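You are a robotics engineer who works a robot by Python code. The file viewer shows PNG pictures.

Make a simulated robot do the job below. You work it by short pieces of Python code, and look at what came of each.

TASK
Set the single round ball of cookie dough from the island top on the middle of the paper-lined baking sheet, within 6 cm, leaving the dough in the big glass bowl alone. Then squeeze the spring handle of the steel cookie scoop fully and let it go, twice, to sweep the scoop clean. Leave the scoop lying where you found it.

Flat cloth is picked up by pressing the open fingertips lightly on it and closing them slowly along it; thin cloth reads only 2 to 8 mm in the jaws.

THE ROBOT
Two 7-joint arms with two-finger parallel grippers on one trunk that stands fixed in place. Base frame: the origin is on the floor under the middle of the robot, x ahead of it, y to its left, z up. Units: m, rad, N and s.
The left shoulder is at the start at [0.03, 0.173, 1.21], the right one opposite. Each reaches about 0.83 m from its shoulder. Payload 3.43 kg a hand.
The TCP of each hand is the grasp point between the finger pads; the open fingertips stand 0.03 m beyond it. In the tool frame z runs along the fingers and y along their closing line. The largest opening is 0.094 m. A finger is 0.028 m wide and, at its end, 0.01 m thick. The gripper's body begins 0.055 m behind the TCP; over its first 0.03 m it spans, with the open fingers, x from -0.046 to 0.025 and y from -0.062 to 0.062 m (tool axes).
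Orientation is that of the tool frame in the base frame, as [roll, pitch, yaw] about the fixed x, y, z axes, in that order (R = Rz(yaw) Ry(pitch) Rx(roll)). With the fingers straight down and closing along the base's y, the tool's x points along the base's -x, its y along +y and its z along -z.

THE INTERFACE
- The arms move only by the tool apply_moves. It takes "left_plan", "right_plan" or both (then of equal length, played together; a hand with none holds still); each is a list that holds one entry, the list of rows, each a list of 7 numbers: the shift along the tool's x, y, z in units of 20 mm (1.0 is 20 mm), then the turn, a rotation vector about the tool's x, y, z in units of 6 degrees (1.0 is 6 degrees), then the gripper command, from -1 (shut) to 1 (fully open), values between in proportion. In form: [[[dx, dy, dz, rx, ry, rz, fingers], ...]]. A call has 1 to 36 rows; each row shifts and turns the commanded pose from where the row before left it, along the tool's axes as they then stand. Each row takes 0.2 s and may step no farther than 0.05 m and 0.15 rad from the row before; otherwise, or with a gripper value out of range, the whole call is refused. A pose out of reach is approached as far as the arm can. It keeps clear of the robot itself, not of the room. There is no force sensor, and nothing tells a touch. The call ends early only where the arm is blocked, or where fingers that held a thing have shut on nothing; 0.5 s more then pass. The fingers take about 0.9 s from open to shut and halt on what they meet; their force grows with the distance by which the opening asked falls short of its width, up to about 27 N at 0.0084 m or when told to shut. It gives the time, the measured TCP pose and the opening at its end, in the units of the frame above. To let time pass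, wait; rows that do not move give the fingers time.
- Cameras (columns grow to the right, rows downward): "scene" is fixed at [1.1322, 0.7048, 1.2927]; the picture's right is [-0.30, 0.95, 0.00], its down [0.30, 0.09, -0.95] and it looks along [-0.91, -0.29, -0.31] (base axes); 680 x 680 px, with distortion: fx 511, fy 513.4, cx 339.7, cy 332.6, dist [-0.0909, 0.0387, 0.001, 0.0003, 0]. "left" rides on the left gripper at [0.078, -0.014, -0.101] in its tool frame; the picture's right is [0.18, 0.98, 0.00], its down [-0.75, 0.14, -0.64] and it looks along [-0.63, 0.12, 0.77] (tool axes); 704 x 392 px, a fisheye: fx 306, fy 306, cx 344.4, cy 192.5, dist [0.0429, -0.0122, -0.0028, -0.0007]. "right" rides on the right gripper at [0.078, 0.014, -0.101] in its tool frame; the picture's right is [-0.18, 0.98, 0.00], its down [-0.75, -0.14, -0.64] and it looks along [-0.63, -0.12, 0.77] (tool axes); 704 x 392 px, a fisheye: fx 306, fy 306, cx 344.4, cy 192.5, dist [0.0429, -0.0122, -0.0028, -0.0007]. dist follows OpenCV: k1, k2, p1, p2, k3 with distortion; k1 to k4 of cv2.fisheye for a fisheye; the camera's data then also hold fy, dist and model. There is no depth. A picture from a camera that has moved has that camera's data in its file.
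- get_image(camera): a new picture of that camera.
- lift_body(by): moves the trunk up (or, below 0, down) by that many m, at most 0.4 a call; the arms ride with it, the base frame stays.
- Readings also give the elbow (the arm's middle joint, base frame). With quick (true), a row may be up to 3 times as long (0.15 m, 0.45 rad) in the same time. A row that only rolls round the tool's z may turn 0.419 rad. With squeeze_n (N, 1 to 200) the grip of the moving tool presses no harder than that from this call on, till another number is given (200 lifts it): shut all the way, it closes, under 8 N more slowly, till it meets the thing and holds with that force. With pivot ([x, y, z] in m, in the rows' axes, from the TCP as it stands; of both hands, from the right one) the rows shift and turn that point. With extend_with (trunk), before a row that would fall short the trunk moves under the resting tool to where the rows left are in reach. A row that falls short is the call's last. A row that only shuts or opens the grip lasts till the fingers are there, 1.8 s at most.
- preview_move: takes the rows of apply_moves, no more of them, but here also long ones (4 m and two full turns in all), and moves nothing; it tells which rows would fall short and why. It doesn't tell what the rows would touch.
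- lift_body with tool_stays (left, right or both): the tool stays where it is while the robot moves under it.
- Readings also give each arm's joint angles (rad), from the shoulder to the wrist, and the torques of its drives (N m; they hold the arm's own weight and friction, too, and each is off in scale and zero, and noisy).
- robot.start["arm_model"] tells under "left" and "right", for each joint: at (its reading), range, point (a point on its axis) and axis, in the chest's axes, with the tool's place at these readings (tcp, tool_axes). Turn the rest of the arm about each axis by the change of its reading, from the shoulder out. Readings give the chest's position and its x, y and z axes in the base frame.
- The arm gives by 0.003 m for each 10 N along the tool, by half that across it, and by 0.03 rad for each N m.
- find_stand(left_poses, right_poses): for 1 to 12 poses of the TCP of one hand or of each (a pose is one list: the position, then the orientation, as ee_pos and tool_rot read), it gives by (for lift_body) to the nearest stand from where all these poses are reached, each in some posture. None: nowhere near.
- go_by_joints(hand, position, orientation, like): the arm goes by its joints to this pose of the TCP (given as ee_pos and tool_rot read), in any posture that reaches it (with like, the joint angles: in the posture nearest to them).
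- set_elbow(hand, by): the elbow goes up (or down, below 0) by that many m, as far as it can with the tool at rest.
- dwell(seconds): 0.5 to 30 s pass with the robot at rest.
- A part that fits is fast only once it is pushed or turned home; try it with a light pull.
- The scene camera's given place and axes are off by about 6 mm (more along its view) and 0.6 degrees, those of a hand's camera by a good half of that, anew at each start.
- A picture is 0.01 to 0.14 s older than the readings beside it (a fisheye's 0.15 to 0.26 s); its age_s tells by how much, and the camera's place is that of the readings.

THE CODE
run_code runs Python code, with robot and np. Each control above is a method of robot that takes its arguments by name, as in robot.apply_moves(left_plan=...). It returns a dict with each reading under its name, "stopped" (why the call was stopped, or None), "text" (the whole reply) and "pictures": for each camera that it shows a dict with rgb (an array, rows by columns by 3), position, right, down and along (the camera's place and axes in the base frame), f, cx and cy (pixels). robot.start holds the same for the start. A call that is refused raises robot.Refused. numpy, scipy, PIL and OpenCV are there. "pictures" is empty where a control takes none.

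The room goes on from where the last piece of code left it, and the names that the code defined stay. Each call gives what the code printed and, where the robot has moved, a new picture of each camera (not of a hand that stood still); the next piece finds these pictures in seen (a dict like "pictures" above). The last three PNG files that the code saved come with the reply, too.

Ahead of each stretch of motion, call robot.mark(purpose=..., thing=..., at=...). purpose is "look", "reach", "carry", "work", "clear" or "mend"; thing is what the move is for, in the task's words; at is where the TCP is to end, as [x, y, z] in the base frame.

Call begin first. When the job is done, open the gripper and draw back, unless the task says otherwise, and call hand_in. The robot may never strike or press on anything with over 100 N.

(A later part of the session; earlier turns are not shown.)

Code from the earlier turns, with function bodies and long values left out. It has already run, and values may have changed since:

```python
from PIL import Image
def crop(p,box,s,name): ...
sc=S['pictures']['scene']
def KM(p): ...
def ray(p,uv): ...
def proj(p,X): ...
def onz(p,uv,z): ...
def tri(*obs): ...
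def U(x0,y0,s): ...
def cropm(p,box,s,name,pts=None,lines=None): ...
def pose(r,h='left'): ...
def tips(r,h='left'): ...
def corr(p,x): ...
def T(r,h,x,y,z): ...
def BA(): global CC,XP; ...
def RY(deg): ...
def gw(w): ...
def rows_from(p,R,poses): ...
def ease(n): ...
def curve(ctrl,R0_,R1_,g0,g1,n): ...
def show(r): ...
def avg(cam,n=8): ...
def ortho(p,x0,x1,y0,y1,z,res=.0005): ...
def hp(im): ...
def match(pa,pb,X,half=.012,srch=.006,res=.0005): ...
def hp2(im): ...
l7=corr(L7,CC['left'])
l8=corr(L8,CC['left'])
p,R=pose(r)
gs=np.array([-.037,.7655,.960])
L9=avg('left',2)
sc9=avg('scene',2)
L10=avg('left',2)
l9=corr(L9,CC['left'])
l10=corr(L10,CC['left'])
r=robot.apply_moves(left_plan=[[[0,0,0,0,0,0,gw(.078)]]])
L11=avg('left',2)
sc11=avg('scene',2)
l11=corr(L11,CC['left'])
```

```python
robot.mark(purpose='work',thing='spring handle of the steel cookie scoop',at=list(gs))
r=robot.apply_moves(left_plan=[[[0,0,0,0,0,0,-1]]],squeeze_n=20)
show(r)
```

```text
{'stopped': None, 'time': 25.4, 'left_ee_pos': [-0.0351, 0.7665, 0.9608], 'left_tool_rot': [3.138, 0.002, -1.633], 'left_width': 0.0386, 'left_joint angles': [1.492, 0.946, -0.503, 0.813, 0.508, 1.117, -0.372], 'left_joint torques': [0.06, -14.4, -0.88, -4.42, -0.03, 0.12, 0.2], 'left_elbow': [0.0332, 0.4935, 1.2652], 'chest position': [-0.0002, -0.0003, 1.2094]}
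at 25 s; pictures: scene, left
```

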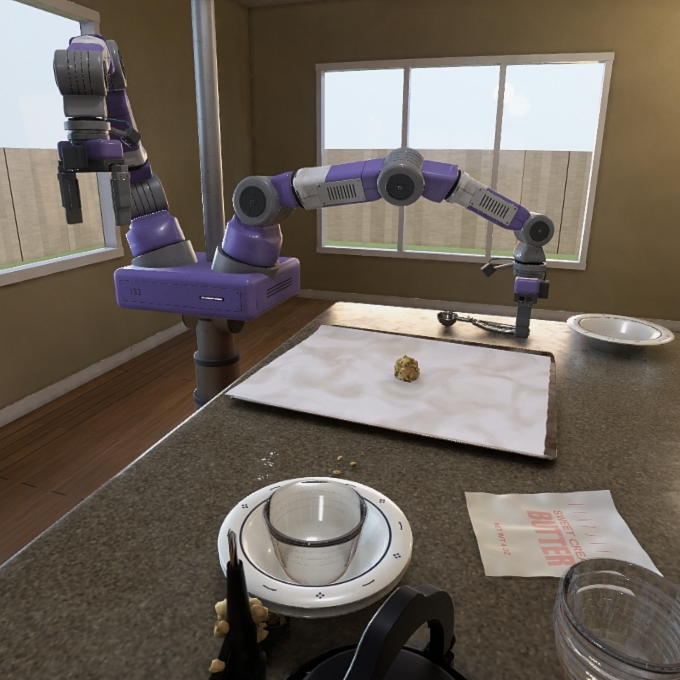

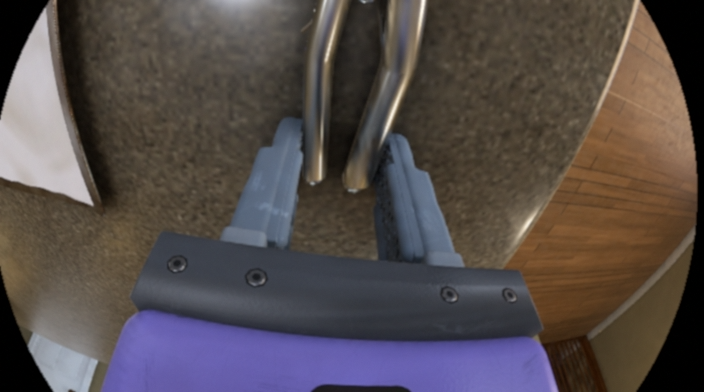

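```python
robot.mark(purpose='clear',thing='spring handle of the steel cookie scoop',at=list(gs))
r=robot.apply_moves(left_plan=[[[0,0,0,0,0,0,1]]])
show(r)
```

```text
{'stopped': None, 'time': 26.3, 'left_ee_pos': [-0.0346, 0.7663, 0.9611], 'left_tool_rot': [3.141, 0.002, -1.63], 'left_width': 0.0935, 'left_joint angles': [1.494, 0.946, -0.499, 0.815, 0.511, 1.115, -0.372], 'left_joint torques': [1.32, -14.6, -1.47, -4.54, -0.34, -0.13, 0.21], 'left_elbow': [0.0332, 0.4935, 1.2652], 'chest position': [-0.0002, -0.0004, 1.2094]}
at 26 s; pictures: scene, left
```

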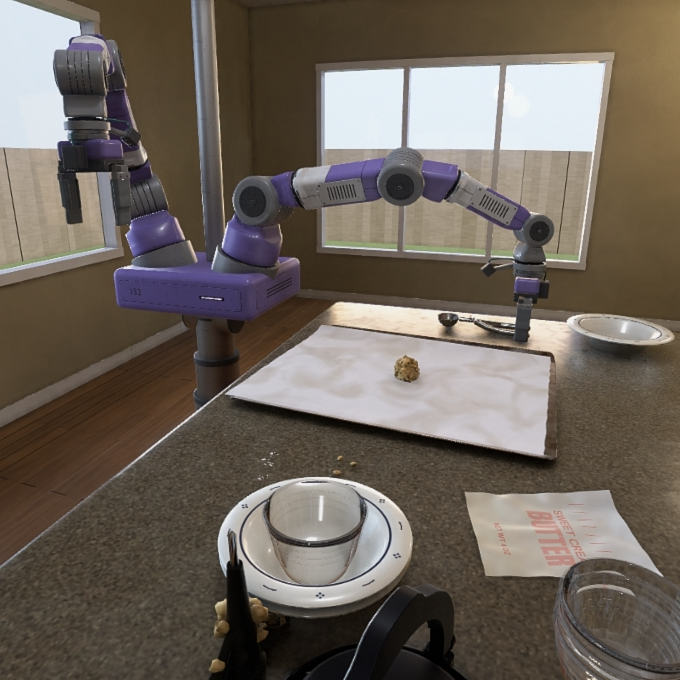

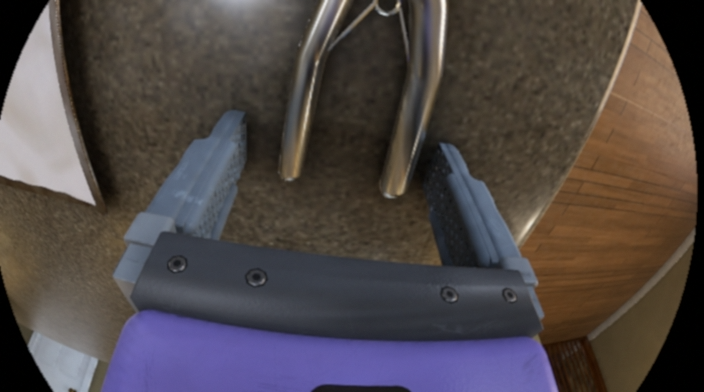

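```python
p,R=pose(r)
up=np.array([-.03,.63,1.12])
robot.mark(purpose='clear',thing='steel cookie scoop',at=list(up))
r=robot.apply_moves(left_plan=rows_from(p,R,curve([p,p+[0,0,.12],up],R,R,1,1,8)))
show(r)
LF=avg('left',2);scF=avg('scene',2);lF=corr(LF,CC['left']);sF=corr(scF,CC['scene'])
Image.fromarray(np.hstack([ortho(x,-.1,.04,.56,.82,.94,.0003) for x in (l7,lF)])).save('a.png')
print('ball',onz(sF,(407,368),.95))
Image.fromarray(np.hstack([sc['rgb'][280:,200:],scF['rgb'][280:,200:]])).resize((1440,600)).save('b.png')
```

```text
{'stopped': None, 'time': 28.3, 'left_ee_pos': [-0.0321, 0.6293, 1.119], 'left_tool_rot': [-3.141, 0.006, -1.631], 'left_width': 0.0939, 'left_joint angles': [1.216, 0.229, -0.614, 1.653, 0.258, 0.963, -0.396], 'left_joint torques': [0.09, -10.04, -0.37, -5.48, 0.03, 0.08, 0.28], 'left_elbow': [0.0433, 0.3729, 1.4618], 'chest position': [-0.0002, -0.0002, 1.2094]}
ball [0.3006 0.5656 0.95  ]
at 28 s; pictures: scene, left, a.png, b.png
```

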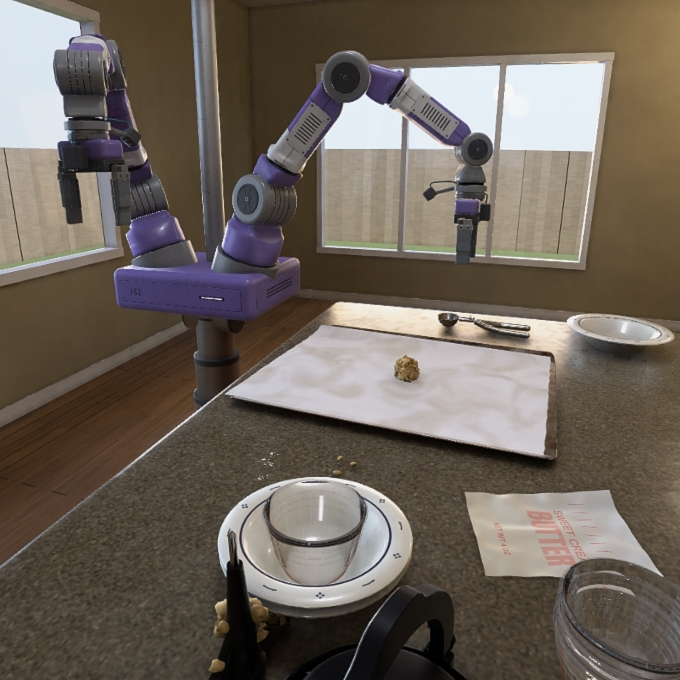

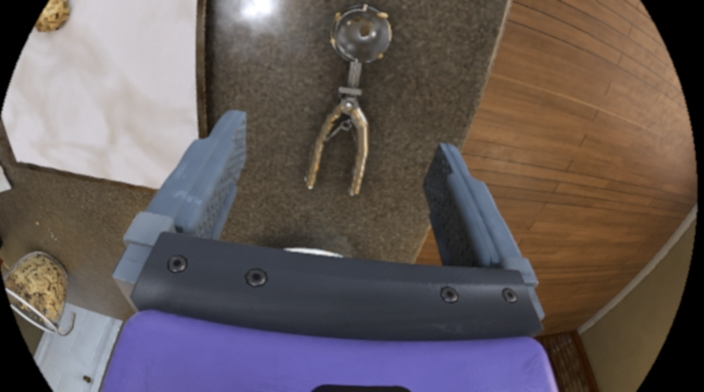

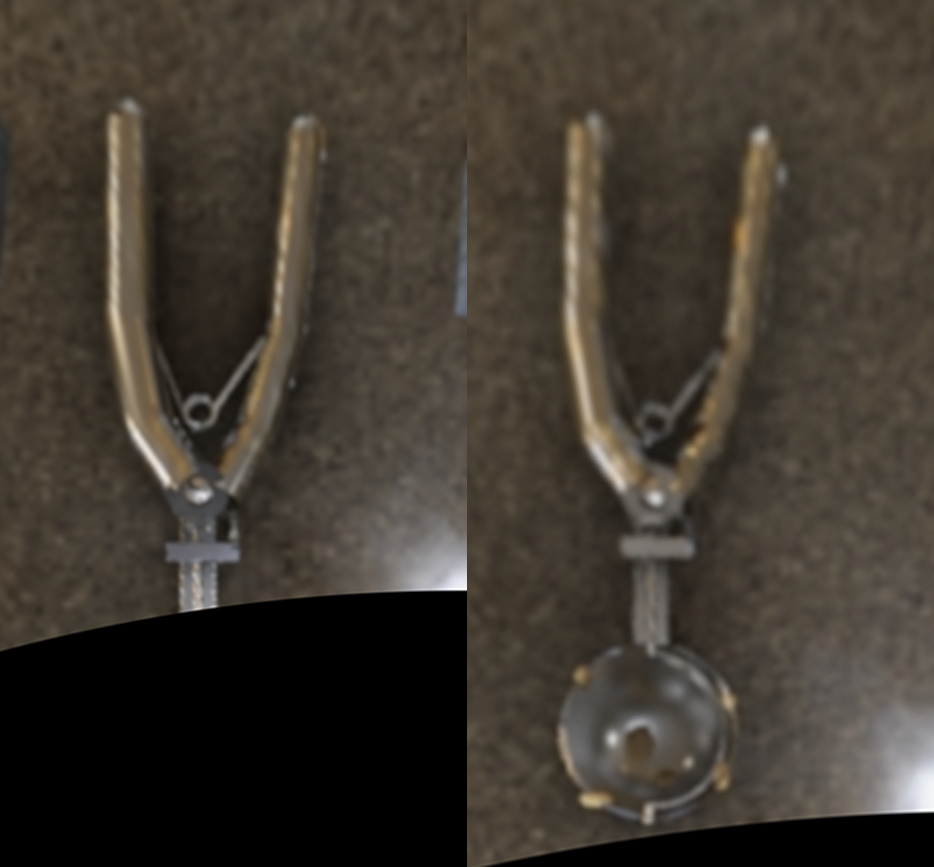

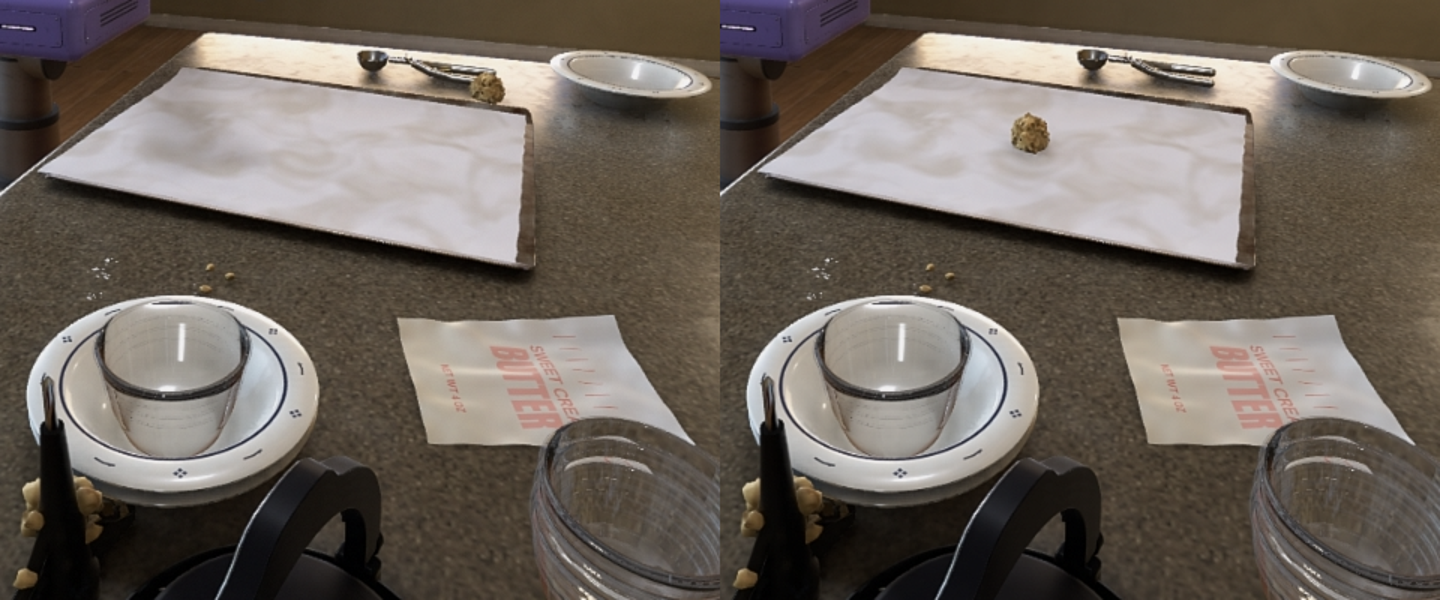

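Request:
hand_in()

```text
Handed in.
```

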